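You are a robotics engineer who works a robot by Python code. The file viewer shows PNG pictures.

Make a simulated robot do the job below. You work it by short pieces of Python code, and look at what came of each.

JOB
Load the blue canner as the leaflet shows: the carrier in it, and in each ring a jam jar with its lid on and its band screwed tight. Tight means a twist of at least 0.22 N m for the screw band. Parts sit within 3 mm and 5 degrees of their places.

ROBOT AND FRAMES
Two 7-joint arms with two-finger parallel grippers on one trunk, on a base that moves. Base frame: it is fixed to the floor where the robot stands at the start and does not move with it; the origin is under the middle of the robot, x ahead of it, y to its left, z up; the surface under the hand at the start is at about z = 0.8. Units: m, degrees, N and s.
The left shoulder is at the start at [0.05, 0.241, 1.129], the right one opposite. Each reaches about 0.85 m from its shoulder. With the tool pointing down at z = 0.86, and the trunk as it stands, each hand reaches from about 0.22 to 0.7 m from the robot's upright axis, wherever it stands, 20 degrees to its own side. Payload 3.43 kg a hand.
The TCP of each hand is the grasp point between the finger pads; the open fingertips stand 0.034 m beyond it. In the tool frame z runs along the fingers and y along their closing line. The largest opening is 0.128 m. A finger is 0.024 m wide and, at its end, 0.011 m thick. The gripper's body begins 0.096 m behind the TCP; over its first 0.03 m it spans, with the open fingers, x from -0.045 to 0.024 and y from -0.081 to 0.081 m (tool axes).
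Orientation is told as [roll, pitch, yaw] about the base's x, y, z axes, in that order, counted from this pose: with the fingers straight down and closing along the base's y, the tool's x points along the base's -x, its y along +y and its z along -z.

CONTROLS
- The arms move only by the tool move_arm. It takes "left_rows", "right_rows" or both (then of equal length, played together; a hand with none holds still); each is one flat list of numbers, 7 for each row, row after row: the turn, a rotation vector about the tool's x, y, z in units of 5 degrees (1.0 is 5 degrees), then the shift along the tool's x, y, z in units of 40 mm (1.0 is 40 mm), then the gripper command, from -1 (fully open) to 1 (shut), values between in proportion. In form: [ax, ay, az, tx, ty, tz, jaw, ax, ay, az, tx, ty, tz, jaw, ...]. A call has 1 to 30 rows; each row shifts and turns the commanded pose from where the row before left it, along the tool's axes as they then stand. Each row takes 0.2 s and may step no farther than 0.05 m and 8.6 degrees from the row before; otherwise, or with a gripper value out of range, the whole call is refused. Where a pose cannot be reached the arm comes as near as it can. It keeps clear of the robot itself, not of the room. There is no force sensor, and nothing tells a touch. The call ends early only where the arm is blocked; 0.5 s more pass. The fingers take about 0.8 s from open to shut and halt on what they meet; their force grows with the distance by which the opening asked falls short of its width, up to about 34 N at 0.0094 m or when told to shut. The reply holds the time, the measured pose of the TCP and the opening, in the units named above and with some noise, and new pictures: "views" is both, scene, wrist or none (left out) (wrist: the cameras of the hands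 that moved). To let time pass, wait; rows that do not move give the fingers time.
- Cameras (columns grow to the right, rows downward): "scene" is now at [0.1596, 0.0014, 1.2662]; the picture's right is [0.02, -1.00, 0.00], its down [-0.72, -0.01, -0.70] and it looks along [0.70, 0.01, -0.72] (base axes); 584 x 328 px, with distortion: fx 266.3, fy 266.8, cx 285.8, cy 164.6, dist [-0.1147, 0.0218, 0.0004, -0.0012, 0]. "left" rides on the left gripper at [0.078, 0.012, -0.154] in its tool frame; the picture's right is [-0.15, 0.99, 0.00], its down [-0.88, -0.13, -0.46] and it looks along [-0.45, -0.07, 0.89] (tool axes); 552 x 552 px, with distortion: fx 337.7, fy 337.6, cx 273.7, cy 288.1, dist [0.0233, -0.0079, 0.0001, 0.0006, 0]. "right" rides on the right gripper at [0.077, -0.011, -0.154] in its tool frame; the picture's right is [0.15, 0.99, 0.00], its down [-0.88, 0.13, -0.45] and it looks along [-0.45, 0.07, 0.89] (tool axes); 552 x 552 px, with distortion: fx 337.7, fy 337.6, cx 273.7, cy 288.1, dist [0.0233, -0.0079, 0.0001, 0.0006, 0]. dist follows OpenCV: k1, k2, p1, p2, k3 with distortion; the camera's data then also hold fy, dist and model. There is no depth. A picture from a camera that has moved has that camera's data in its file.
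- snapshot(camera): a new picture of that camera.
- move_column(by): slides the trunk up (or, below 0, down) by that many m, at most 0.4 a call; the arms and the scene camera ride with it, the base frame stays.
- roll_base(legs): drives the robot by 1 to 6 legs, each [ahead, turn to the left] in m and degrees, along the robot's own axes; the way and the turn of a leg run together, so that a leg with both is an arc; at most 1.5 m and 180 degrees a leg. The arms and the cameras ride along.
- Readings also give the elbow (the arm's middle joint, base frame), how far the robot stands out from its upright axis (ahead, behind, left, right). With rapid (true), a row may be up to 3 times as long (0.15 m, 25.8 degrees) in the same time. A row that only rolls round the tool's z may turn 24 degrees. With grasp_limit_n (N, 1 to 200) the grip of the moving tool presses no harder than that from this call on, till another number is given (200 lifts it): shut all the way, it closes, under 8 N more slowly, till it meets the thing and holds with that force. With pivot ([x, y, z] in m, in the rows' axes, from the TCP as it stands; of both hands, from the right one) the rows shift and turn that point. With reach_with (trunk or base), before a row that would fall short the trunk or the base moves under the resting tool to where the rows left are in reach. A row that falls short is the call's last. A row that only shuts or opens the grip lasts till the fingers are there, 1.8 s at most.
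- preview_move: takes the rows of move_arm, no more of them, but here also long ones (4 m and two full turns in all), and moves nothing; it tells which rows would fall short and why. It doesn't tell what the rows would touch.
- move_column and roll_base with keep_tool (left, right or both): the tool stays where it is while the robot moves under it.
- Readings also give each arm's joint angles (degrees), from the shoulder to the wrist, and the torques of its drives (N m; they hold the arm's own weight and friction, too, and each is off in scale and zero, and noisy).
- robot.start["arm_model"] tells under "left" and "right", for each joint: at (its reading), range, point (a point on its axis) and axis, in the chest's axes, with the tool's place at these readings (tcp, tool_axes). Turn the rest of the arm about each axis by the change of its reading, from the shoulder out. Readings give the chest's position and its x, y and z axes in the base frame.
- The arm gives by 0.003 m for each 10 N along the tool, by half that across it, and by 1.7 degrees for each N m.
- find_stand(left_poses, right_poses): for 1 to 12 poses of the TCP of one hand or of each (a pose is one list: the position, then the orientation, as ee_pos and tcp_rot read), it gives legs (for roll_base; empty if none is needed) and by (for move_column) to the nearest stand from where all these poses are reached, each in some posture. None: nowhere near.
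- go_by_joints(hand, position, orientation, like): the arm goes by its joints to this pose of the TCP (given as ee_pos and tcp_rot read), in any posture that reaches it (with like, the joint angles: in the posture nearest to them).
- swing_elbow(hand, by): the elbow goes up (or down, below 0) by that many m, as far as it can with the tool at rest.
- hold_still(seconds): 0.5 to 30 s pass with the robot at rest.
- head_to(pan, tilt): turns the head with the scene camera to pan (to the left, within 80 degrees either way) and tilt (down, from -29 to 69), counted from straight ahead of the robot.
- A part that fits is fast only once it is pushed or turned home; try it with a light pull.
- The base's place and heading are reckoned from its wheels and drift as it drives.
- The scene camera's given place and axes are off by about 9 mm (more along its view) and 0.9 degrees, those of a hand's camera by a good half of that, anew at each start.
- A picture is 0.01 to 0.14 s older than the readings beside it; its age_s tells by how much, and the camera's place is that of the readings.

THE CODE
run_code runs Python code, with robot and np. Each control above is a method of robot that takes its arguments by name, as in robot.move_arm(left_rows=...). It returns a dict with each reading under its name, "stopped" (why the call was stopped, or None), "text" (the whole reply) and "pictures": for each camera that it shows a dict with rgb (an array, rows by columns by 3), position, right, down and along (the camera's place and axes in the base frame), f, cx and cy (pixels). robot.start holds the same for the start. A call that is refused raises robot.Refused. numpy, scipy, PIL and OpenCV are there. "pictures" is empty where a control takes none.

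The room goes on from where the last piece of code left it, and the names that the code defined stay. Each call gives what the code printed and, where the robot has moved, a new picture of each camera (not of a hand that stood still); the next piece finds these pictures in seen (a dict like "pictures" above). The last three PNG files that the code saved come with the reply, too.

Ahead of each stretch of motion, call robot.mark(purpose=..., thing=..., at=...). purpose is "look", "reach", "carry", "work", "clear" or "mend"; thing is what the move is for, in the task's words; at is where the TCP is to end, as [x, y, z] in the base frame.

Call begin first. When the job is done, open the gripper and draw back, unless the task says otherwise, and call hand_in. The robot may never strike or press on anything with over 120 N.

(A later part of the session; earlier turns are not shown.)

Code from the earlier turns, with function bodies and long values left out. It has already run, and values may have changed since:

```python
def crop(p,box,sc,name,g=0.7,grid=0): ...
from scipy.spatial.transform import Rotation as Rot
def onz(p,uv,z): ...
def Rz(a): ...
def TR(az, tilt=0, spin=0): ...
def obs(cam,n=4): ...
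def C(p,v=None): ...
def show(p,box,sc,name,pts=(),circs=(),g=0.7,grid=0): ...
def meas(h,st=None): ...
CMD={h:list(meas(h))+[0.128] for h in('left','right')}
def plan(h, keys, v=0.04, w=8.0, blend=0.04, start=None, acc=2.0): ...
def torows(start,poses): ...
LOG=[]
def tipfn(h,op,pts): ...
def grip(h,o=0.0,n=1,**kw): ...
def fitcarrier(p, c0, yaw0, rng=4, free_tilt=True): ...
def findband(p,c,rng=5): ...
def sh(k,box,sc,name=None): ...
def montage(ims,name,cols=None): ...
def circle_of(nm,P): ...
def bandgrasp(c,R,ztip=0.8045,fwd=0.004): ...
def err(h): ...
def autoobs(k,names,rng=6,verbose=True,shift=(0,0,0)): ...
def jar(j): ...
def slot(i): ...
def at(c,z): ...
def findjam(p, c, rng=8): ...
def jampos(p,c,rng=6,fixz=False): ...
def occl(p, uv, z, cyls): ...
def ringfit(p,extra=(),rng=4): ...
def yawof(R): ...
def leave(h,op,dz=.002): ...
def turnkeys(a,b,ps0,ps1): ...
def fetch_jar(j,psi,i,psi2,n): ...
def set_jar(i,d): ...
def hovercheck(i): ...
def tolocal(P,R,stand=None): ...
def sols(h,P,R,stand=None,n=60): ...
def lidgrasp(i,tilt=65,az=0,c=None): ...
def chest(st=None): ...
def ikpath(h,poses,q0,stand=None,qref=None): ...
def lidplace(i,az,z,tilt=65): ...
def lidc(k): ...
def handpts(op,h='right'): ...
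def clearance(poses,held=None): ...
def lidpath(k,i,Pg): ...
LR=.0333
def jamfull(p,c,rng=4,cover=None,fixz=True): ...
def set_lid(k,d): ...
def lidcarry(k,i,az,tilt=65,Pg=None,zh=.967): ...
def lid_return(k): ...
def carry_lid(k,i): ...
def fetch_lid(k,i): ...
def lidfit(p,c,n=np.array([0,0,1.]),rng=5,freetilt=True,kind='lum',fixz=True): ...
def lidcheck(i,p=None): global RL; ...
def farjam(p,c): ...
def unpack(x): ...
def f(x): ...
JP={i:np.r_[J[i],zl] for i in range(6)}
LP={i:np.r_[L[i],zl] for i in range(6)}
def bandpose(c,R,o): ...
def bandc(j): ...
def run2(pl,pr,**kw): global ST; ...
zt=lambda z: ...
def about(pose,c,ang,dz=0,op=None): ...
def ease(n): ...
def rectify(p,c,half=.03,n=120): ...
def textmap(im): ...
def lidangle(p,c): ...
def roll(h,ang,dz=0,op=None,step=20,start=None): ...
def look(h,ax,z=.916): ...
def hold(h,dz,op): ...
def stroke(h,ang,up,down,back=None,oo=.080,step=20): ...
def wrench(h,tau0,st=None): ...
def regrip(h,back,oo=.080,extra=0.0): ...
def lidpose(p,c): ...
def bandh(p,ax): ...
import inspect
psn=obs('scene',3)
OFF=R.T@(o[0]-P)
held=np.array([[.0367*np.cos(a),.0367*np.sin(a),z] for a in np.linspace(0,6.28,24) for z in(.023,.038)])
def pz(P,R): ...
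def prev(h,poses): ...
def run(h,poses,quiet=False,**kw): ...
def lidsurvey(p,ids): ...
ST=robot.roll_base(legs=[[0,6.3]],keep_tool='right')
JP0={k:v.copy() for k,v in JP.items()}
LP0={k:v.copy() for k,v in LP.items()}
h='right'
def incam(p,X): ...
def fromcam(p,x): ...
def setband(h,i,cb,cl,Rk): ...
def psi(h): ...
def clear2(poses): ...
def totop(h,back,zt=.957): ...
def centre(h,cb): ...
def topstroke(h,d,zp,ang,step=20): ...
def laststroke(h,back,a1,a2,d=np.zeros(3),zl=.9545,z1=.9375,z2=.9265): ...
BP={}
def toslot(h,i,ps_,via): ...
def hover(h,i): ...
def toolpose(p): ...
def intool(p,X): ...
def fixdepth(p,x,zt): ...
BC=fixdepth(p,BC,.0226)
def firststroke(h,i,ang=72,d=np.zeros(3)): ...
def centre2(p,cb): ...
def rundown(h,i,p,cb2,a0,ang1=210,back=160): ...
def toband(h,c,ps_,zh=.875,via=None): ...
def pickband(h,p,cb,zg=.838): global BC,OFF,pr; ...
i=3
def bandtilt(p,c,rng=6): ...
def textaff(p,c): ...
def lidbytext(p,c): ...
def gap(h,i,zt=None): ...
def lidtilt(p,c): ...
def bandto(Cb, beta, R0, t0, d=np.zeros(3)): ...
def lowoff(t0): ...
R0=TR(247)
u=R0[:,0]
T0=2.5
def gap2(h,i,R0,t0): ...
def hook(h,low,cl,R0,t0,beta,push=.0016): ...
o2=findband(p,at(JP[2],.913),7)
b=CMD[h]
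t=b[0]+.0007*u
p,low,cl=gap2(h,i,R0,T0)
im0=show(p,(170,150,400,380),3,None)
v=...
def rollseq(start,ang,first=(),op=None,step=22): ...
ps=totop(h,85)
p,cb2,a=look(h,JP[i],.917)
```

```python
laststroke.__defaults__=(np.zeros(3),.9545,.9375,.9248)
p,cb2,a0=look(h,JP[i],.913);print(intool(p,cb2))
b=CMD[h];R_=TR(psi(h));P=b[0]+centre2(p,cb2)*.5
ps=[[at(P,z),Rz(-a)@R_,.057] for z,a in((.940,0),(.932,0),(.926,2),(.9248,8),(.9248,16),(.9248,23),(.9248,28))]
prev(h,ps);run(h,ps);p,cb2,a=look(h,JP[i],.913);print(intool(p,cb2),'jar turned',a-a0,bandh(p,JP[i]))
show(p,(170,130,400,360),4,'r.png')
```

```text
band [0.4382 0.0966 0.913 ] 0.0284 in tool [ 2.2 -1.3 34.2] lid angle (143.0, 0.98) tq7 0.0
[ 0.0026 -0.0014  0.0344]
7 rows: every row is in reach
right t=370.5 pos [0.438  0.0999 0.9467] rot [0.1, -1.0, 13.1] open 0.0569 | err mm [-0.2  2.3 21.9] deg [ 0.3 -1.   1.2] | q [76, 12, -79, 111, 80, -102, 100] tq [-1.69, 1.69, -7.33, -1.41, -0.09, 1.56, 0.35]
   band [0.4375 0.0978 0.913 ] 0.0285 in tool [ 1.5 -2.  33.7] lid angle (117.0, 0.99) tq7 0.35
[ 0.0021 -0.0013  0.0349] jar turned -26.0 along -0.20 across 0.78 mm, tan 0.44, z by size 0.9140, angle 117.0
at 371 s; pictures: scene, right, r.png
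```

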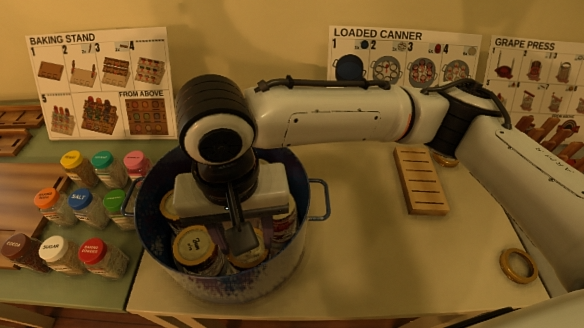

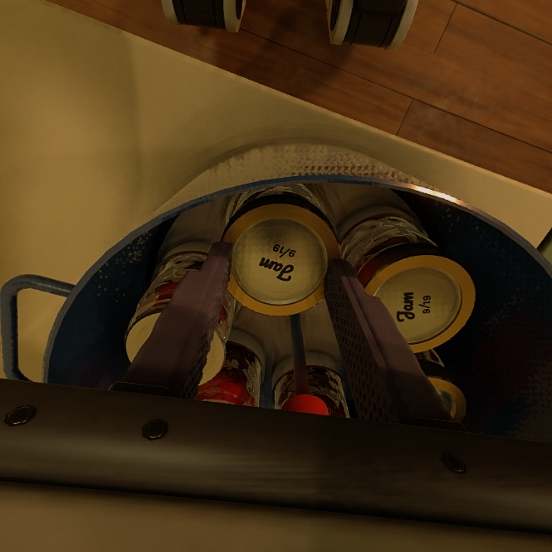

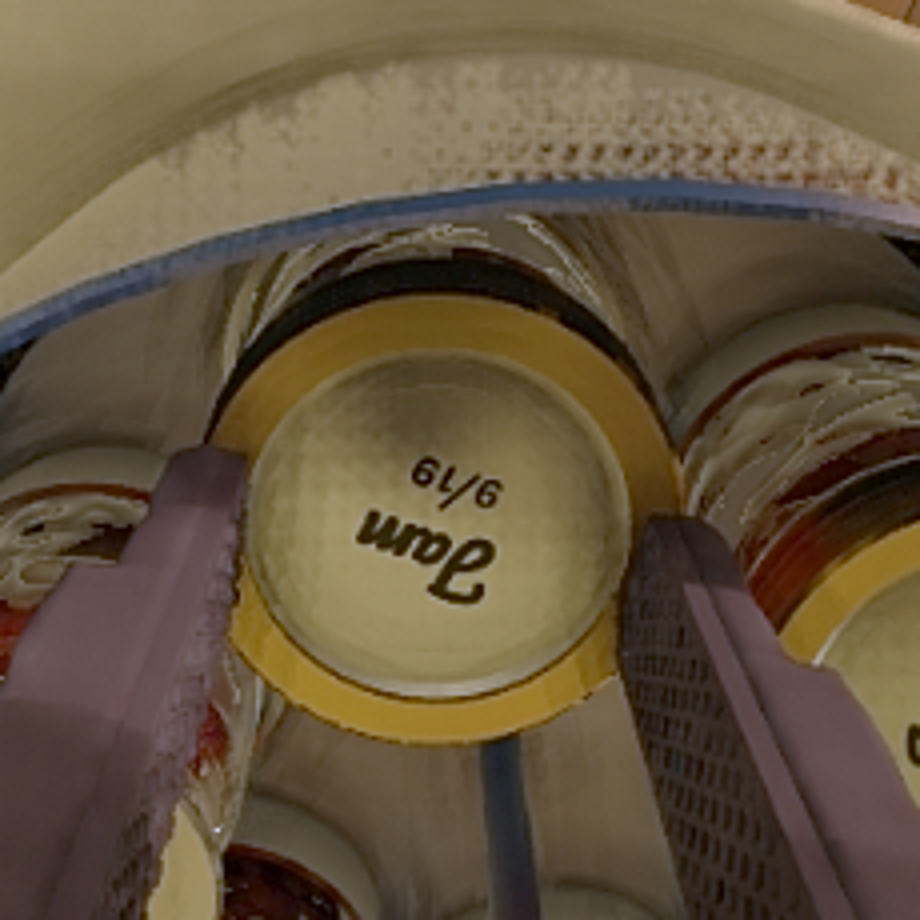

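```python
c=BP['3'];ps=toband(h,c+[.001,.0015,0],100,via=[np.array([.49,-.10,1.025]),np.array([.49,-.30,.965])]);print(len(ps),clearance(ps[3:]),clear2(ps))
prev(h,ps)
robot.mark(purpose='reach',thing='screw band',at=at(c,.838).tolist())
run(h,ps)
pr=obs(h,3);o=findband(pr,at(c,.816),9);print(o[0],o[1],centre(h,o[0]),centre2(pr,o[0]))
show(pr,(130,100,430,400),3,'r.png',pts=[o[2]])
```

```text
21 {'wall': 0.0225, 'knob': 0.0611, 'handle': 0.0385} 0.0193
21 rows: every row is in reach
right t=375.1 pos [ 0.4642 -0.4595  0.8727] rot [-0.1, -0.2, 99.2] open 0.0857 | err mm [-1.3 -1.1 -2.3] deg [ 0.2 -0.1 -0.8] | q [72, 118, -95, 120, 87, -67, -82] tq [1.5, 4.17, 5.39, 1.02, -0.06, 0.08, -0.04]
[ 0.4648 -0.4617  0.816 ] 0.0283 [-0.0003 -0.0024  0.    ] [-0.0004 -0.0018  0.    ]
at 375 s; pictures: scene, right, r.png
```

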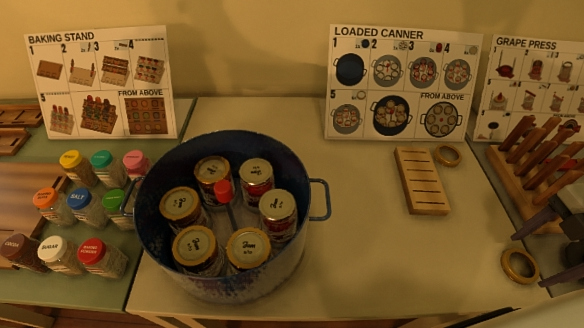

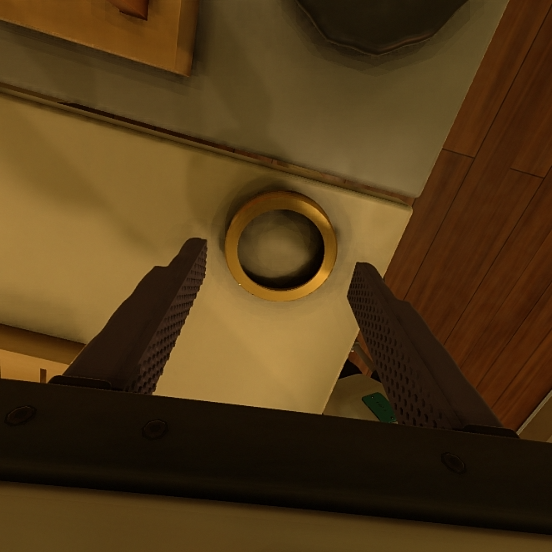

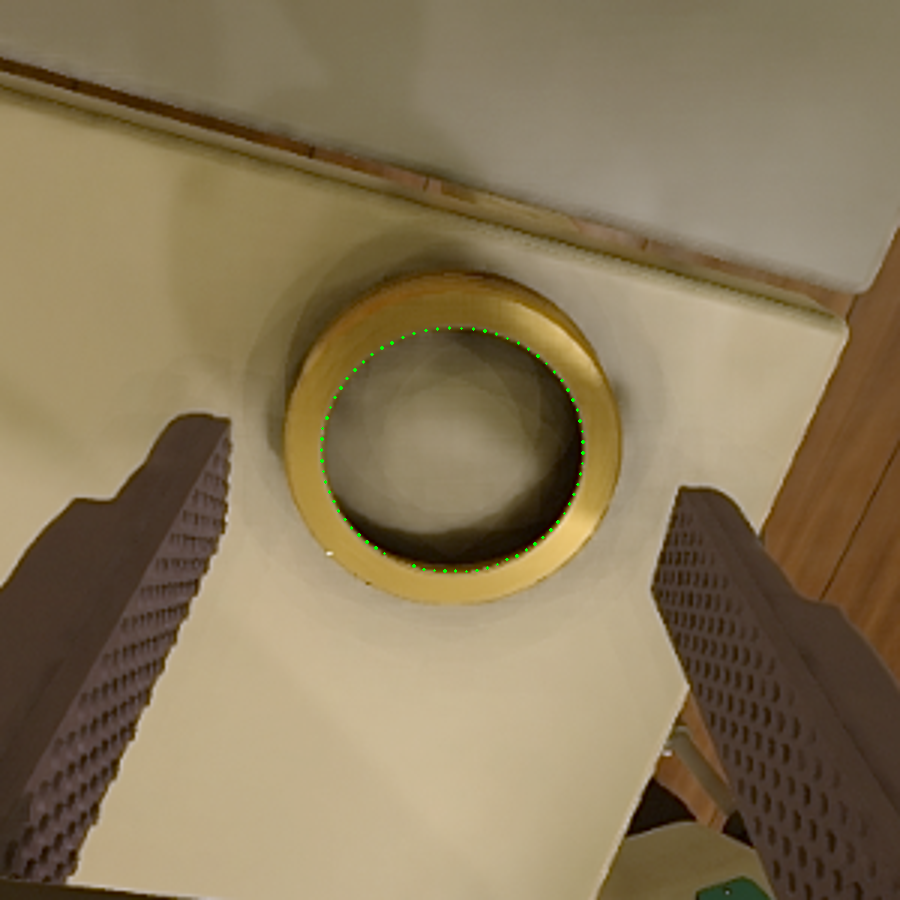

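```python
def pickband(h,p,cb,zg=.838):
    global pr,BC,OFF
    b=CMD[h];g=at(b[0]+centre2(p,cb),zg)
    ps=plan(h,[(at(g,.858),b[1],.086),(g,b[1],.086)],v=.02,blend=.008,acc=1.5)+[[g,b[1],.06]]
    run(h,ps)
    pr=obs(h,3);o=findband(pr,cb,8);zt=(meas(h)[0][2]+toolpose(pr)[0][2])/2-.8157
    BC=fixdepth(pr,incam(pr,o[0]),zt);OFF=intool(pr,fromcam(pr,BC));print('in tool',np.round(OFF*1000,1),'r',o[1],'cam',BC)
    assert .070<ST[h+'_opening']<.075
def bandto2(Cb,beta,R0,w,d=np.zeros(3)):
    R=Rot.from_rotvec(np.cross([0,0,1.],w)*np.radians(beta)).as_matrix()@R0
    return [Cb-R@lowoff(0)+d,R,.06]
def toslot2(h,i,ps_,via,w,beta=10):
    b=CMD[h];p0=psi(h)
    if p0<-90: p0+=360
    A=bandto2(at(LP[i]+.003*w,.927),beta,TR(ps_),w,np.array([0,.0008,.001]))
    pts=[at(b[0],.885)]+via+[at(A[0],1.035)]
    L=np.cumsum([0]+[np.linalg.norm(y-x) for x,y in zip(pts,pts[1:])]);f=L/L[-1]
    keys=[(x,TR(p0+(ps_-p0)*t),.06) for x,t in zip(pts,f)];keys[-1]=(pts[-1],bandto2(A[0],beta*.7,TR(ps_),w)[1],.06)
    return plan(h,keys+[(at(A[0],.99),A[1],.06),tuple(A)],blend=.03,v=.04)
pickband(h,pr,o[0],.8395)
i=4;R0=TR(128);w=LP0[i]-JP0[i];w/=np.linalg.norm(w);print(w)
ps=toslot2(h,i,128,[np.array([.49,-.30,.98]),np.array([.505,-.11,1.04])],w)
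print(len(ps),clearance(ps,held),clear2([[x[0],x[1],.072] for x in ps]));prev(h,ps)
robot.mark(purpose='carry',thing='screw band',at=at(JP[i],.94).tolist())
run(h,ps);p,low,cl=gap2(h,i,R0,0);print('vs map',((cl-LP[i])*1000).round(1))
lidsurvey(p,[5]);o2=findband(p,at(JP[3],.913),7);print('band3',o2[0],o2[1]);o=findband(p,fromcam(p,BC),4);print('held',o[0],fromcam(p,BC))
show(p,(190,150,380,350),5,'r.png',circs=[(cl,LR)])
```

```text
right t=377.0 pos [ 0.4632 -0.4601  0.8394] rot [0.0, 0.0, 99.7] open 0.0724 | err mm [-1.9  0.1 -0.1] deg [ 0.   0.  -0.3] | q [70, 116, -100, 117, 84, -60, -81] tq [1.97, 4.15, 5.14, 0.92, 0.04, 0.06, -0.08]
in tool [-0.4 -0.4 23.6] r 0.0283 cam [ 0.0033 -0.0066  0.1911]
[0.2813 0.9596 0.    ]
20 {'wall': 0.0228, 'knob': 0.0338, 'handle': 0.0257} 0.0206
20 rows: every row is in reach
right t=381.5 pos [0.5268 0.0693 0.9651] rot [7.9, 5.8, 128.2] open 0.0724 | err mm [ 0.2 -0.3 -0.9] deg [ 0.2 -0.2 -0.2] | q [93, 15, -92, 94, 96, -97, -33] tq [10.89, 0.02, 5.99, 0.47, 0.01, -0.07, -0.04]
band low [0.5255 0.0638 0.9278] lid [0.5237 0.0594 0.912 ] -167.0 band-lid x,y [-2.32 -4.17] text [[1.012, -0.0], [-0.002, 1.023]] 0.924
vs map [ 0.1 -0.5 -0. ]
  lid 5 [0.598  0.1084 0.912 ] d mm [ 0.5 -1.8  0. ] n 82 res 0.74
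band3 [0.4357 0.0984 0.913 ] 0.0288
held [0.524  0.0655 0.9432] [0.5262 0.0663 0.9432]
at 381 s; pictures: scene, right, r.png
```

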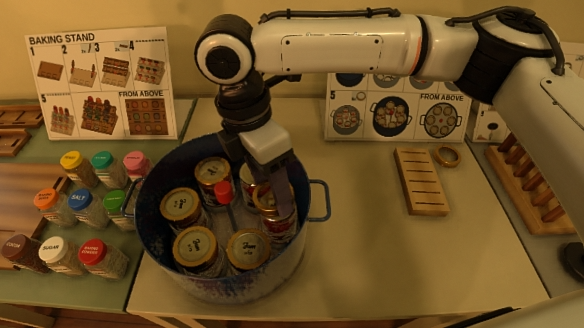

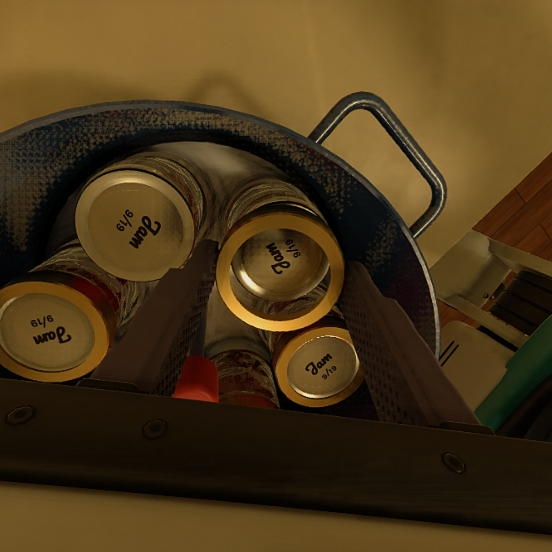

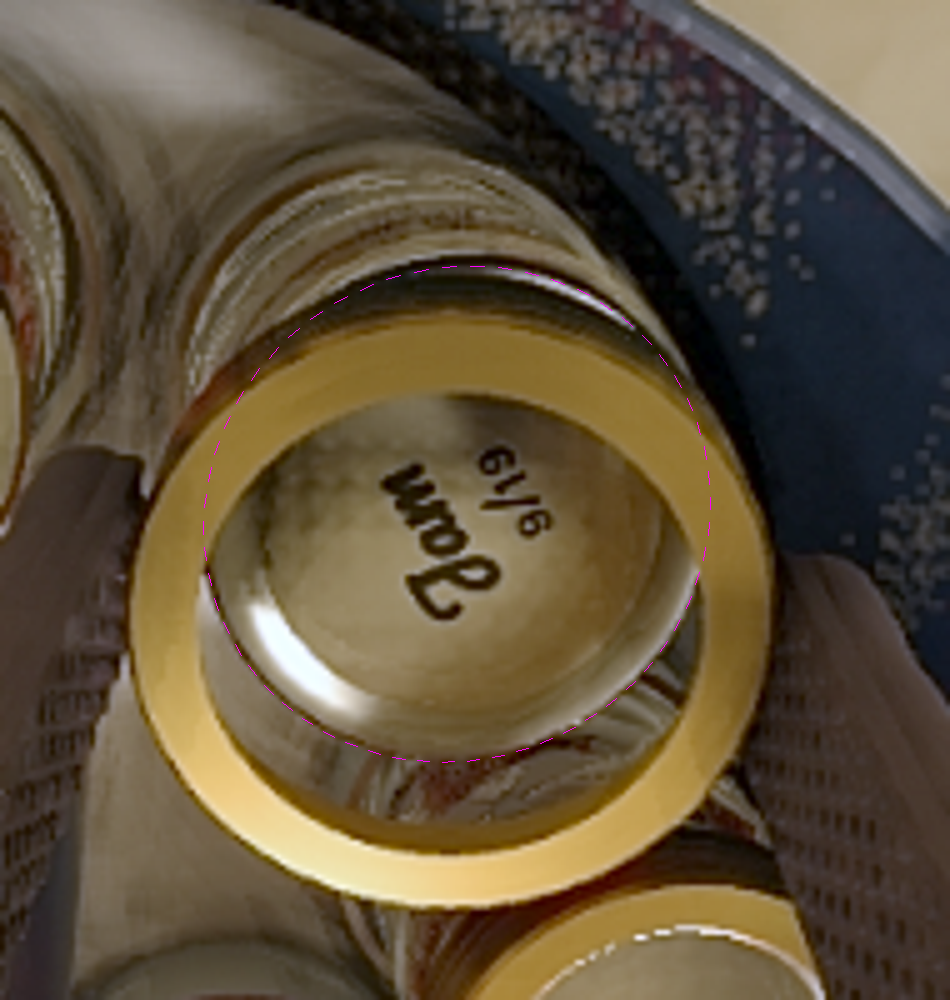

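```python
def hook2(h,low,cl,R0,w,beta,push):
    d=CMD[h][0]-bandto2(low,beta,R0,w)[0]
    def K(x,z,b_): return bandto2(at(cl+x*w,z),b_,R0,w,d)
    ps=[K(.003,low[2]+(.9145-low[2])*t,beta) for t in(.3,.65,.9,1)]
    ps+=[K(.003-(push+.003)*t,.9143,beta) for t in(.35,.75,1)]
    for f,zn in((.8,.9082),(.55,.9079),(.3,.9074),(.1,.9068),(0,.9062)):
        b_=beta*f;t_=np.radians(b_);ps.append(K(-push-.034*(np.cos(t_)-np.cos(np.radians(beta))),zn+.034*np.sin(t_),b_))
    return ps
cl4=cl.copy();ps=hook2(h,low,cl,R0,w,10,.003)
print(len(ps),clear2([[x[0],x[1],.072] for x in ps]));prev(h,ps);run(h,ps)
p,low,cl=gap2(h,i,R0,0);print('lid moved',((cl-cl4)*1000).round(1),wrench(h,np.array(LOG[-2][2]['right_joint torques'])))
lidsurvey(p,[5]);o2=findband(p,at(JP[3],.913),7);print('band3',o2[0],o2[1]);v,ui,uo,n=bandtilt(p,fromcam(p,BC));print('tilt',np.degrees(v[3:]),intool(p,v[:3]))
show(p,(190,150,380,350),5,'r.png')
```

```text
12 0.0069
12 rows: every row is in reach
right t=384.2 pos [0.5228 0.0552 0.9437] rot [-0.1, 0.0, 127.7] open 0.0724 | err mm [ 1.  -0.2 -1.3] deg [ 0.1 -0.1 -0.3] | q [90, 25, -92, 107, 89, -88, -30] tq [10.4, -0.78, 6.08, 0.72, 0.02, 0.13, -0.09]
band low [0.5251 0.054  0.906 ] lid [0.5254 0.0546 0.912 ] -166.0 band-lid x,y [0.33 0.65] text [[1.005, 0.002], [0.005, 1.014]] 0.993
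lid moved [ 1.7 -4.8  0. ] [-0.28  1.88 -0.71 -0.23 -0.08  0.05]
  lid 5 [0.6013 0.1059 0.912 ] d mm [ 3.8 -4.2  0. ] n 71 res 0.44
band3 [0.4387 0.0971 0.913 ] 0.0284
tilt [0.6568 0.787 ] [-0.0007 -0.0004  0.0235]
at 384 s; pictures: scene, right, r.png
```

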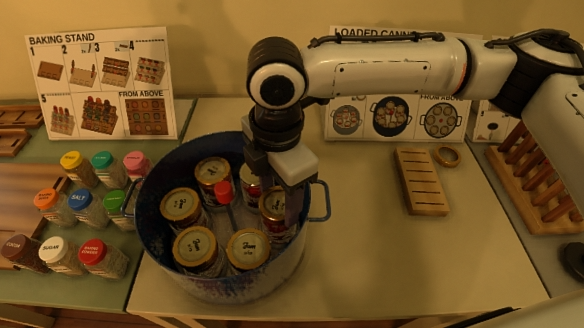

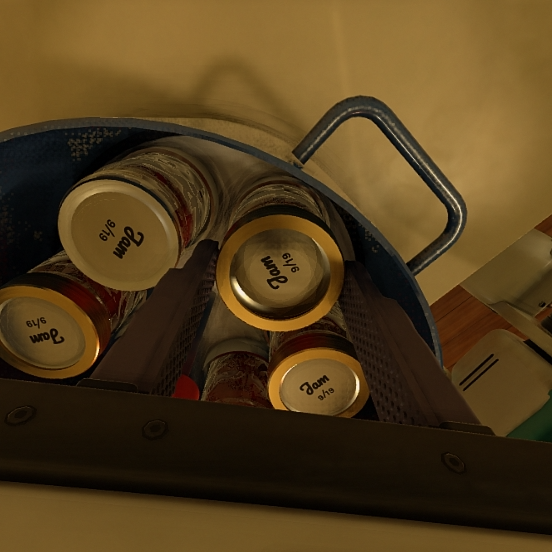

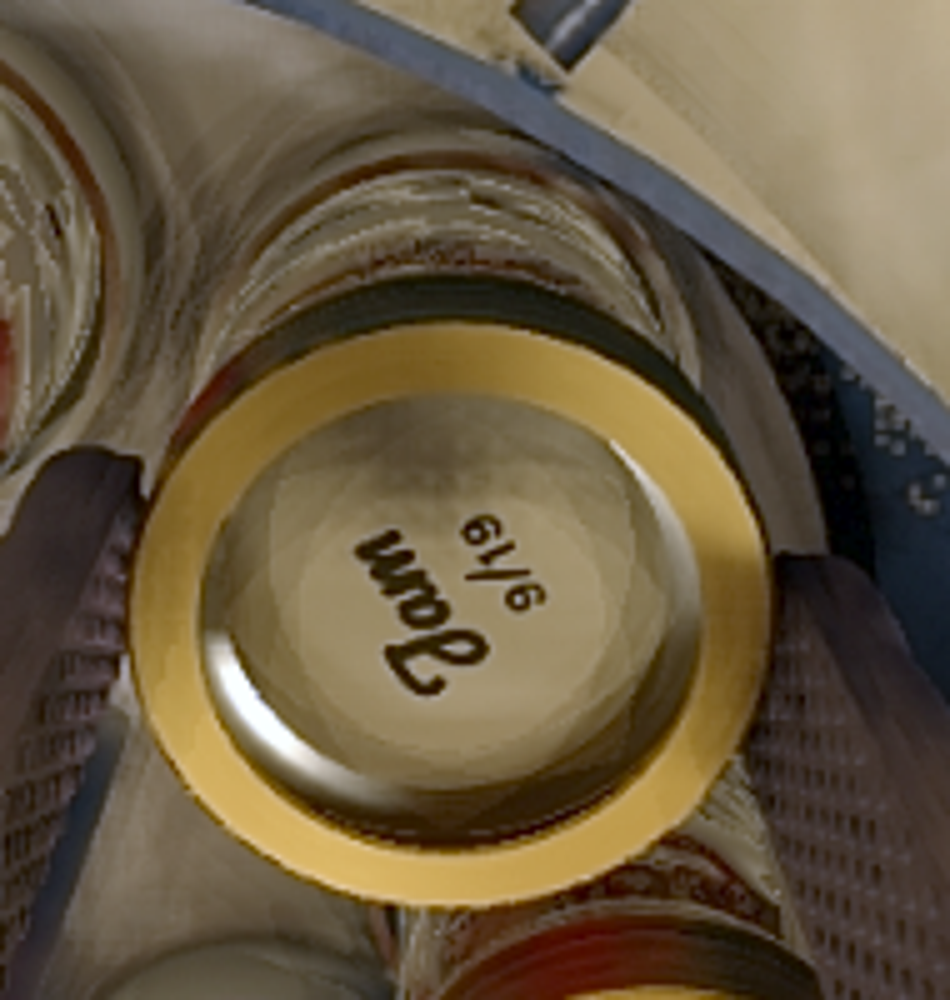

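```python
def firststroke2(h,i,ang,d):
    b=CMD[h];zt=.9177+OFF[2]-.005;ps=[[at(b[0]+d,b[0][2]+(zt-b[0][2])*t),b[1],.06] for t in(.3,.65,1)];ps+=roll(h,-ang,start=ps[-1])
    cw=clear2([[x[0],x[1],.080] for x in ps]);print('wall',cw);assert cw>.002
    prev(h,ps);run(h,ps);p,cb2,a=look(h,JP[i],.917);print(bandh(p,JP[i]),'top z',meas(h)[0][2]-OFF[2]);return p,cb2,a
print([clear2([[at(CMD[h][0]+.0005*w,.938),TR(x),.080]]) for x in (128,62,59,56)])
robot.mark(purpose='work',thing='screw band',at=at(JP[i],.94).tolist())
p,cb2,a=firststroke2(h,i,70,.0005*w);lidtilt(p,cl)
im1=show(p,(170,150,400,380),3,None)
if meas(h)[0][2]-OFF[2]<.9185 and abs((a+166+180)%360-180)<15:
    ps=totop(h,192);print(len(ps),clear2(ps),clear2([[x[0],x[1],.08] for x in ps[:8]]));assert clear2(ps)>.002;prev(h,ps);run(h,ps)
    p,cb2,a=look(h,JP[i],.917);print(intool(p,cb2),psi(h))
montage([im1,show(p,(170,130,400,360),3,None)],'r.png')
```

```text
[0.0043, 0.0048, 0.0034, 0.0021]
wall 0.003
8 rows: every row is in reach
right t=386.2 pos [0.5236 0.0547 0.9401] rot [-0.1, -0.1, 57.8] open 0.0724 | err mm [ 1.6 -1.2  3.8] deg [ 0.  -0.1 -0.2] | q [90, 25, -92, 106, 89, -88, 40] tq [8.32, -1.09, 4.42, 0.48, -0.15, 0.78, -0.02]
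   band [0.5235 0.0536 0.917 ] 0.0282 in tool [ 1.  -0.4 23.1] lid angle (-166.5, 0.99) tq7 -0.02
along 1.28 across -0.21 mm, tan 0.46, z by size 0.9166, angle -166.5 top z 0.916522237969681
A [[0.996, -0.002], [-0.004, 0.993]] cc 0.996 slope toward camera -0.008, toward right 0.013, scale 0.993
15 0.003 0.003
15 rows: every row is in reach
right t=389.9 pos [0.5221 0.0559 0.9574] rot [0.3, 0.4, -110.0] open 0.0565 | err mm [ 0.1 -0.   0.4] deg [ 0.3 -0.4 -0. ] | q [91, 25, -90, 107, 90, -90, -152] tq [10.22, -0.46, 6.15, 0.66, -0.06, 0.1, -0.09]
   band [0.5229 0.0544 0.917 ] 0.0284 in tool [-1.5  1.  40.4] lid angle (-166.5, 0.99) tq7 -0.09
[-0.0011 -0.0003  0.039 ] -110.00000000000001
at 390 s; pictures: scene, right, r.png
```

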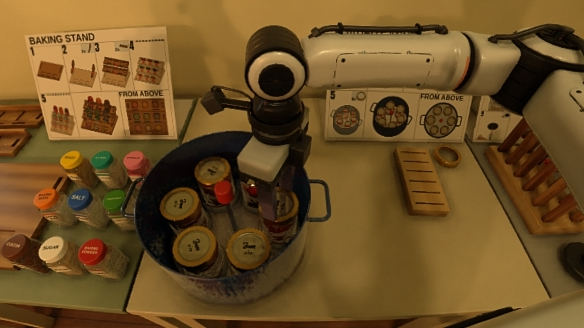

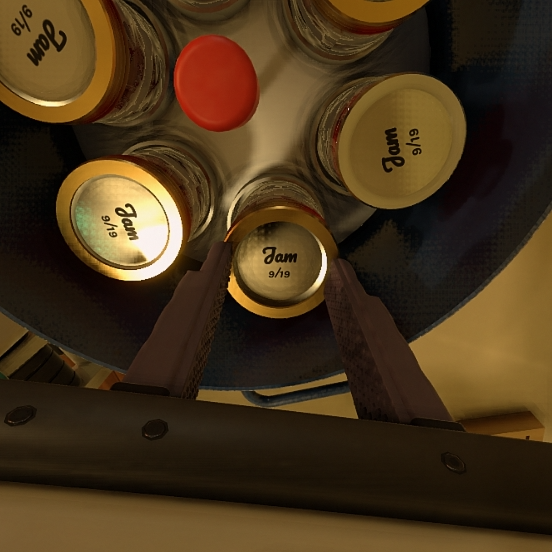

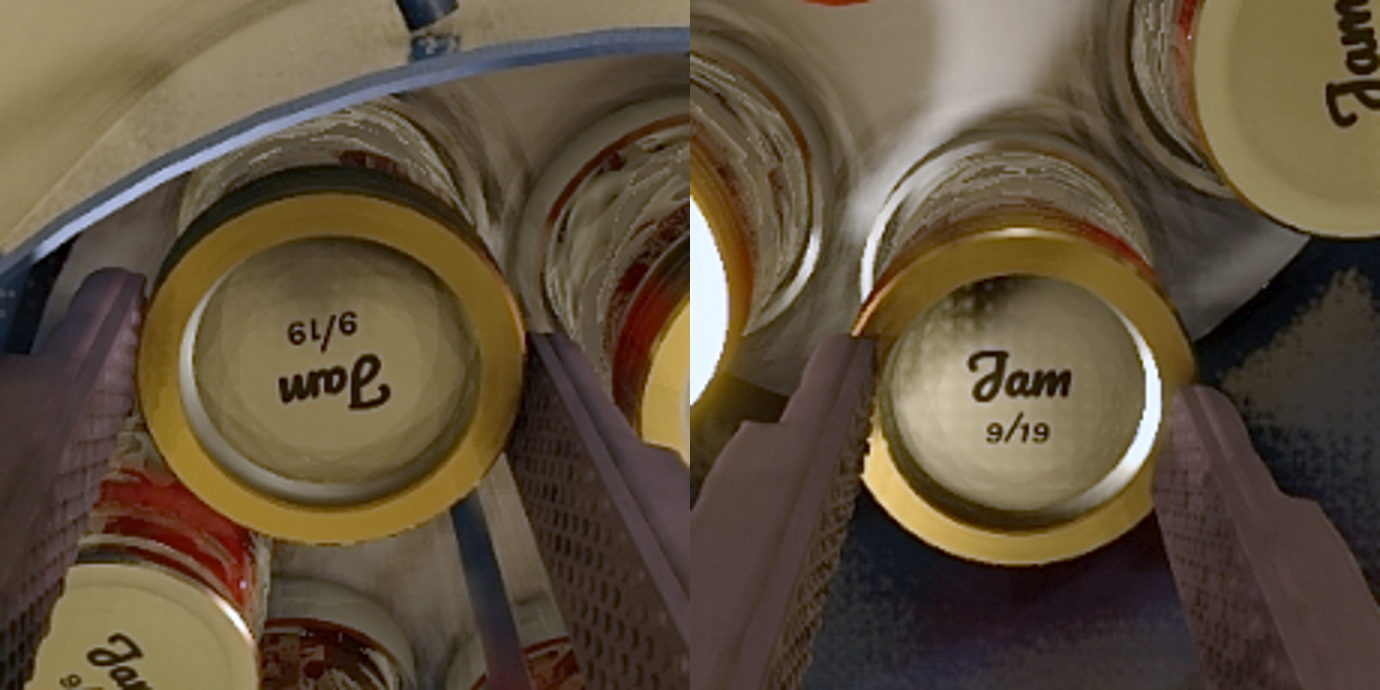

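```python
src=inspect.getsource(rundown).replace('150+210-ang1,48','152+210-ang1,48');exec(src)
laststroke.__defaults__=(np.zeros(3),.9545,.9375,.9252)
p=rundown(h,i,p,cb2,a)
```

```text
shift [-0.0002 -0.0008  0.    ]
wall 0.0041
16 rows: every row is in reach
right t=393.4 pos [0.5219 0.0551 0.9511] rot [-0.1, -0.3, 39.7] open 0.0565 | err mm [ 0.1  0.  10.1] deg [ 0.1 -0.3 -0.3] | q [88, 25, -89, 106, 88, -91, 58] tq [6.19, -0.9, 1.71, 0.62, -0.36, 1.09, 0.0]
   band [0.5231 0.0547 0.915 ] 0.0285 in tool [-0.5 -1.  36.1] lid angle (-166.0, 0.99) tq7 0.0
[-0.0007 -0.0004  0.0347]
check
at 393 s; pictures: scene, right, r.png
```

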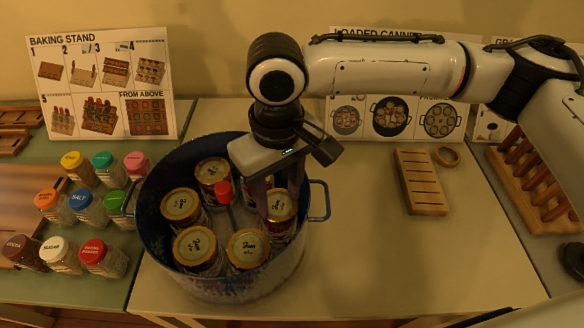

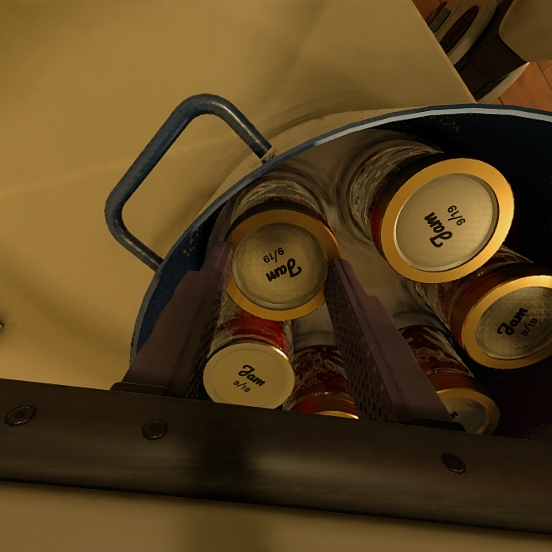

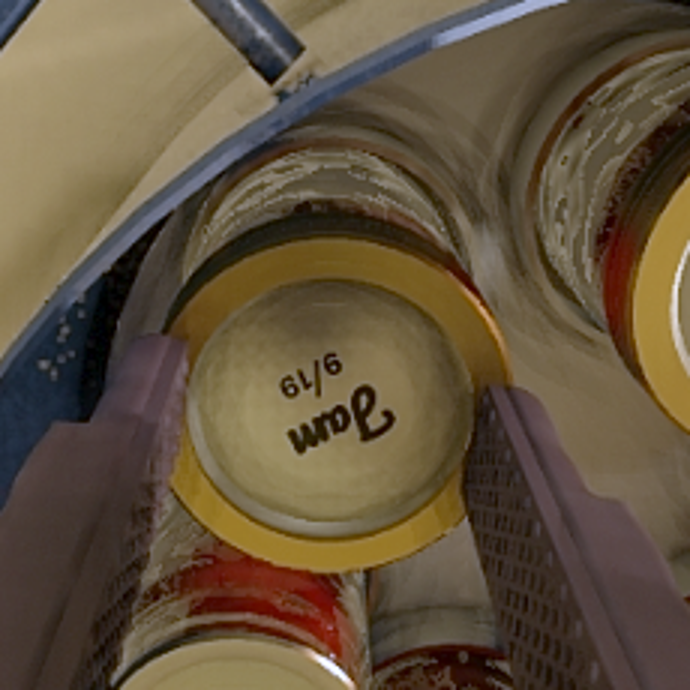

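```python
def bandz(p,i):
    s=bandh(p,JP[i]).replace(',','').split();al,ac,tn,a=float(s[1]),float(s[3]),float(s[6]),float(s[-1]);Rt=toolpose(p)[1]
    ph_=np.radians(a-np.degrees(np.arctan2(Rt[1,0],Rt[0,0]))+150);return .913+(al-1.4+1.7*np.sin(ph_))/tn/1000,ac-1.7*np.cos(ph_)
z,ac=bandz(p,i);print(z,ac,toolpose(p)[0])
if z<.9156:
    o=findband(p,at(JP[i],.915),6);a0=-166.5
    ps=laststroke(h,160,152,48,d=centre2(p,o[0])*.4);cw=clear2(ps);print('wall',cw);assert cw>.002;prev(h,ps);run(h,ps)
    p,cb2,a=look(h,JP[i],.913);print(bandz(p,i),'psi',psi(h),'jar turned',(a-a0+180)%360-180,intool(p,cb2))
    show(p,(170,130,400,360),4,'r.png')
```

```text
0.9141442909077079 0.11448487313261446 [0.5221 0.0544 0.9497]
wall 0.0042
29 rows: every row is in reach
right t=399.6 pos [0.5219 0.0576 0.9468] rot [0.1, -0.5, 0.9] open 0.0566 | err mm [-0.1  2.3 21.6] deg [ 0.1 -0.5  0.9] | q [85, 24, -86, 106, 86, -93, 97] tq [-0.4, 0.56, -4.76, -0.1, -0.5, 1.25, 0.2]
   band [0.5233 0.0567 0.913 ] 0.0286 in tool [-1.1 -1.  33.8] lid angle (170.5, 0.98) tq7 0.2
(np.float64(0.912186701046402), np.float64(0.07432174176313788)) psi -9.408986013432746e-15 jar turned -23.0 [-0.0005 -0.0012  0.0352]
at 400 s; pictures: scene, right, r.png
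```

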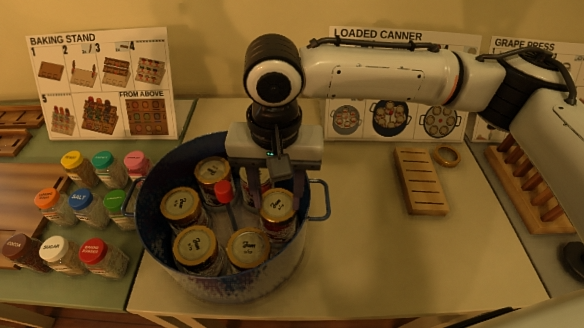

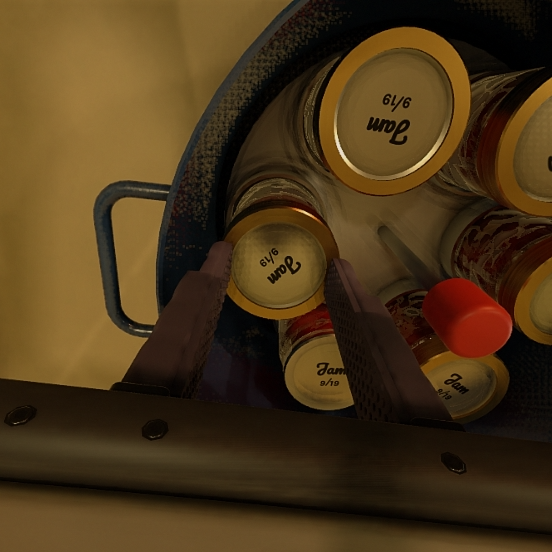

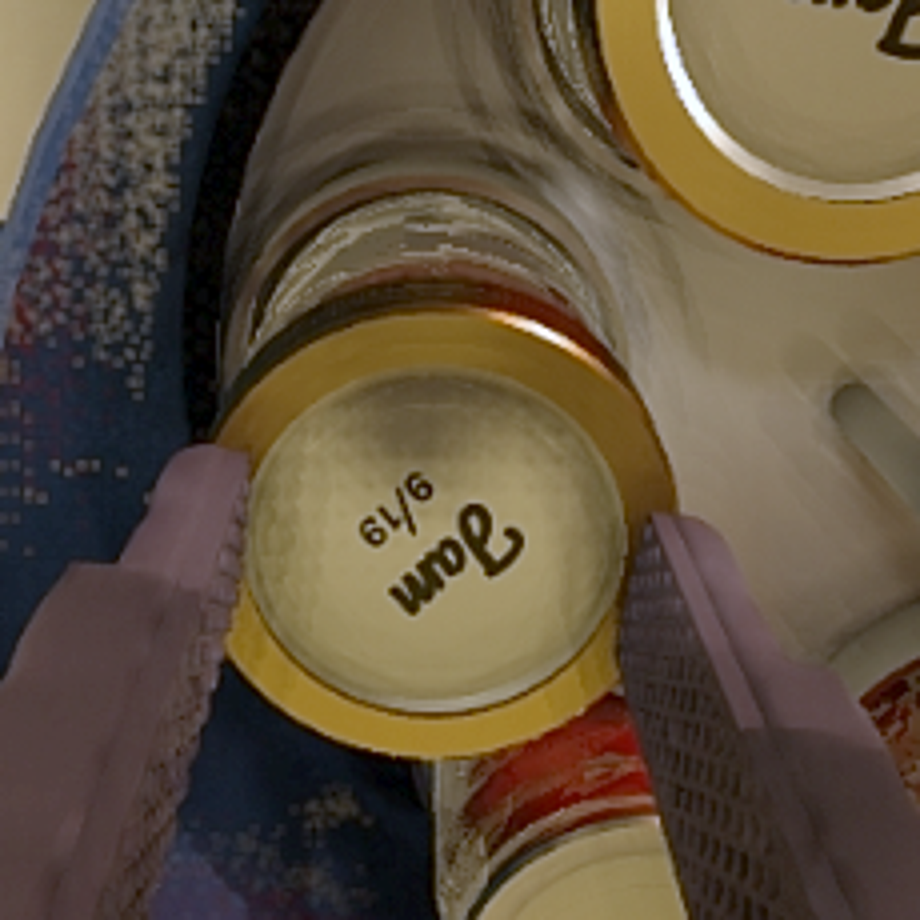

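```python
b=CMD[h]
ps=[[at(b[0],z),Rz(-a_)@b[1],.057] for z,a_ in((.9243,4),(.924,10),(.924,13))]
run(h,ps);p,cb2,a=look(h,JP[i],.913);print(intool(p,cb2),wrench(h,np.array([10.22,-0.46,6.15,0.66,-0.06,0.1,-0.06])))
# path to the last band
c=bandc('5')+[.002,-.002,0];q0=np.array(ST['right_joint angles'])
for ps_ in (60,90,110):
    ps=toband(h,c,ps_,via=[np.array([.60,-.12,1.02])]);Q,e=ikpath(h,ps,q0);print(ps_,len(ps),Q[-1].round(),e,robot.preview_move(right_rows=torows(CMD[h],ps+[[at(c,.838),TR(ps_),.086]]))['text'])
sc=obs('scene',4);crop(sc,(380,60,584,240),5,'s.png')
qs=C(sc);print('leaflet foot',onz(qs,np.array([[325,140],[462,142]]),.801).round(3))
```

```text
right t=400.5 pos [0.5222 0.0578 0.9467] rot [0.2, -0.5, -12.0] open 0.0566 | err mm [ 0.2  2.5 22.7] deg [ 0.1 -0.5  1. ] | q [84, 24, -85, 106, 85, -94, 109] tq [-1.35, -0.38, -5.61, -0.69, -0.41, 1.19, 0.33]
   band [0.522  0.0558 0.913 ] 0.0284 in tool [ 0.1 -2.1 33.7] lid angle (158.0, 0.98) tq7 0.33
[ 0.0001 -0.0014  0.0339] [  1.41   3.73 -38.79   0.08  -0.26  -0.39]
60 20 [ 76.  55. -81.  44.  86. -83. -55.] 9.034145414412776e-05 every row is in reach
90 20 [ 76.  55. -80.  44.  86. -83. -85.] 9.09730657746655e-05 every row is in reach
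110 21 [  76.   55.  -80.   44.   86.  -83. -105.] 7.968197361721368e-05 every row is in reach
leaflet foot [[ 0.814 -0.053  0.801]
 [ 0.843 -0.473  0.801]]
at 401 s; pictures: scene, right, s.png
```

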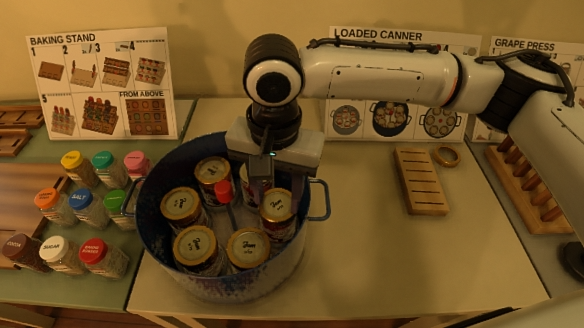

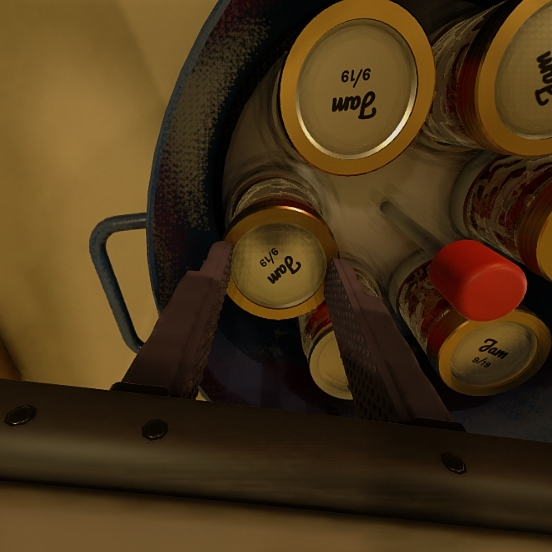

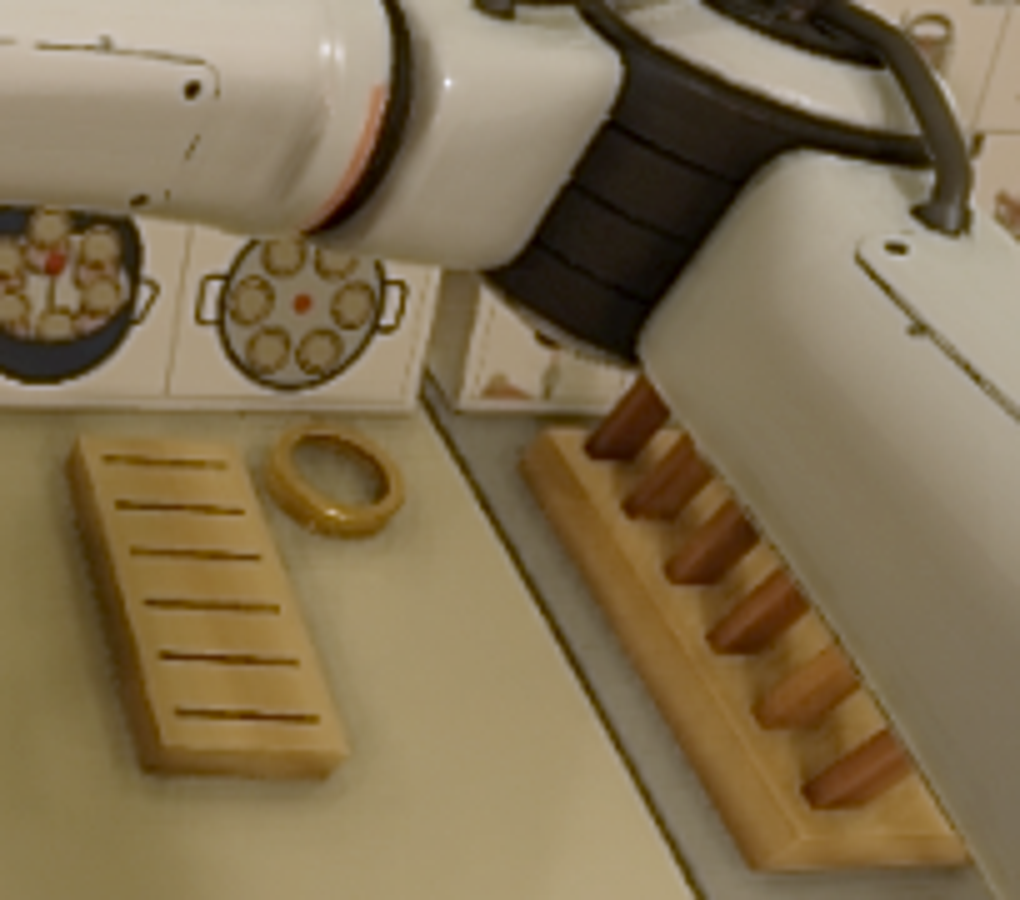

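```python
print('rack right edge',onz(qs,np.array([[426.0,148.0],[448.6,209.6]]),.826).round(3))
o5=findband(sc,c,5);print('band5',o5[0] if o5 else None,c)
q=C(psn);B=onz(q,np.array([[297.2,139.0],[433.5,134.5]]),.801);print('foot',B.round(3),np.linalg.norm(B[0]-B[1]))
for z in(.95,.98,1.0,1.02,1.04):
    T=onz(q,np.array([[293.5,25.3],[441.5,25.8]]),z);print(z,T.round(3).tolist(),np.linalg.norm(T[0]-T[1]).round(3))
crop(psn,(280,15,460,150),5.5,'s.png',grid=20)
```

```text
rack right edge [[ 0.781 -0.329  0.826]
 [ 0.585 -0.33   0.826]]
band5 [ 0.7751 -0.3954  0.816 ] [ 0.7774 -0.3952  0.816 ]
foot [[ 0.815 -0.048  0.801]
 [ 0.825 -0.469  0.801]] 0.42149902613946666
0.95 [[1.255, -0.06, 0.95], [1.294, -0.653, 0.95]] 0.595
0.98 [[1.178, -0.055, 0.98], [1.214, -0.602, 0.98]] 0.548
1.0 [[1.127, -0.051, 1.0], [1.161, -0.567, 1.0]] 0.518
1.02 [[1.076, -0.047, 1.02], [1.107, -0.533, 1.02]] 0.487
1.04 [[1.024, -0.044, 1.04], [1.054, -0.499, 1.04]] 0.456
at 401 s; pictures: s.png
```

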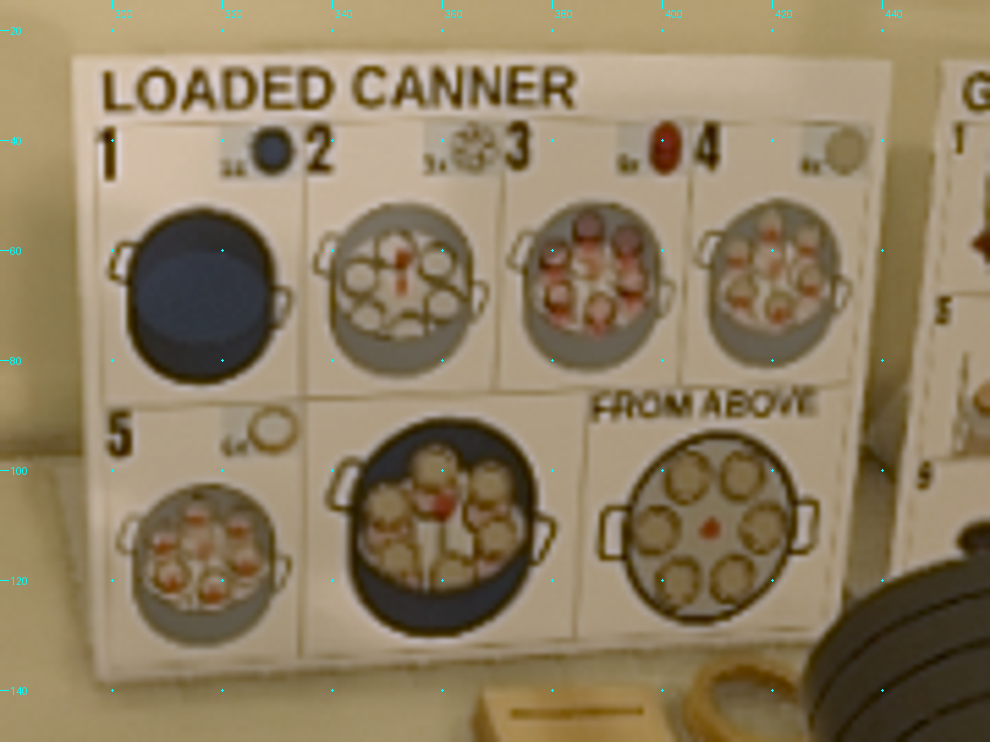

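```python
ps=toband(h,c,5,via=[np.array([.60,-.11,1.025])]);print(len(ps),clearance(ps[3:]),clear2(ps))
prev(h,ps)
robot.mark(purpose='reach',thing='screw band',at=at(c,.838).tolist())
run(h,ps)
pr=obs(h,3);o=findband(pr,at(c,.816),10);print(o[0],o[1],centre(h,o[0]),centre2(pr,o[0]))
show(pr,(130,100,430,400),3,'r.png',pts=[o[2]])
```

```text
20 {'wall': 0.0057, 'knob': 0.0341, 'handle': 0.0081} 0.0043
20 rows: every row is in reach
right t=405.1 pos [ 0.7762 -0.3975  0.8758] rot [-0.2, -0.1, 4.8] open 0.0867 | err mm [-1.2 -2.3  0.8] deg [-0.2 -0.1 -0.2] | q [76, 57, -80, 47, 86, -83, 1] tq [10.13, 2.02, 4.78, 0.81, 0.13, -0.08, -0.1]
[ 0.7746 -0.3955  0.816 ] 0.0282 [-0.0018  0.0029  0.    ] [-0.0018  0.0038  0.    ]
at 405 s; pictures: scene, right, r.png
```

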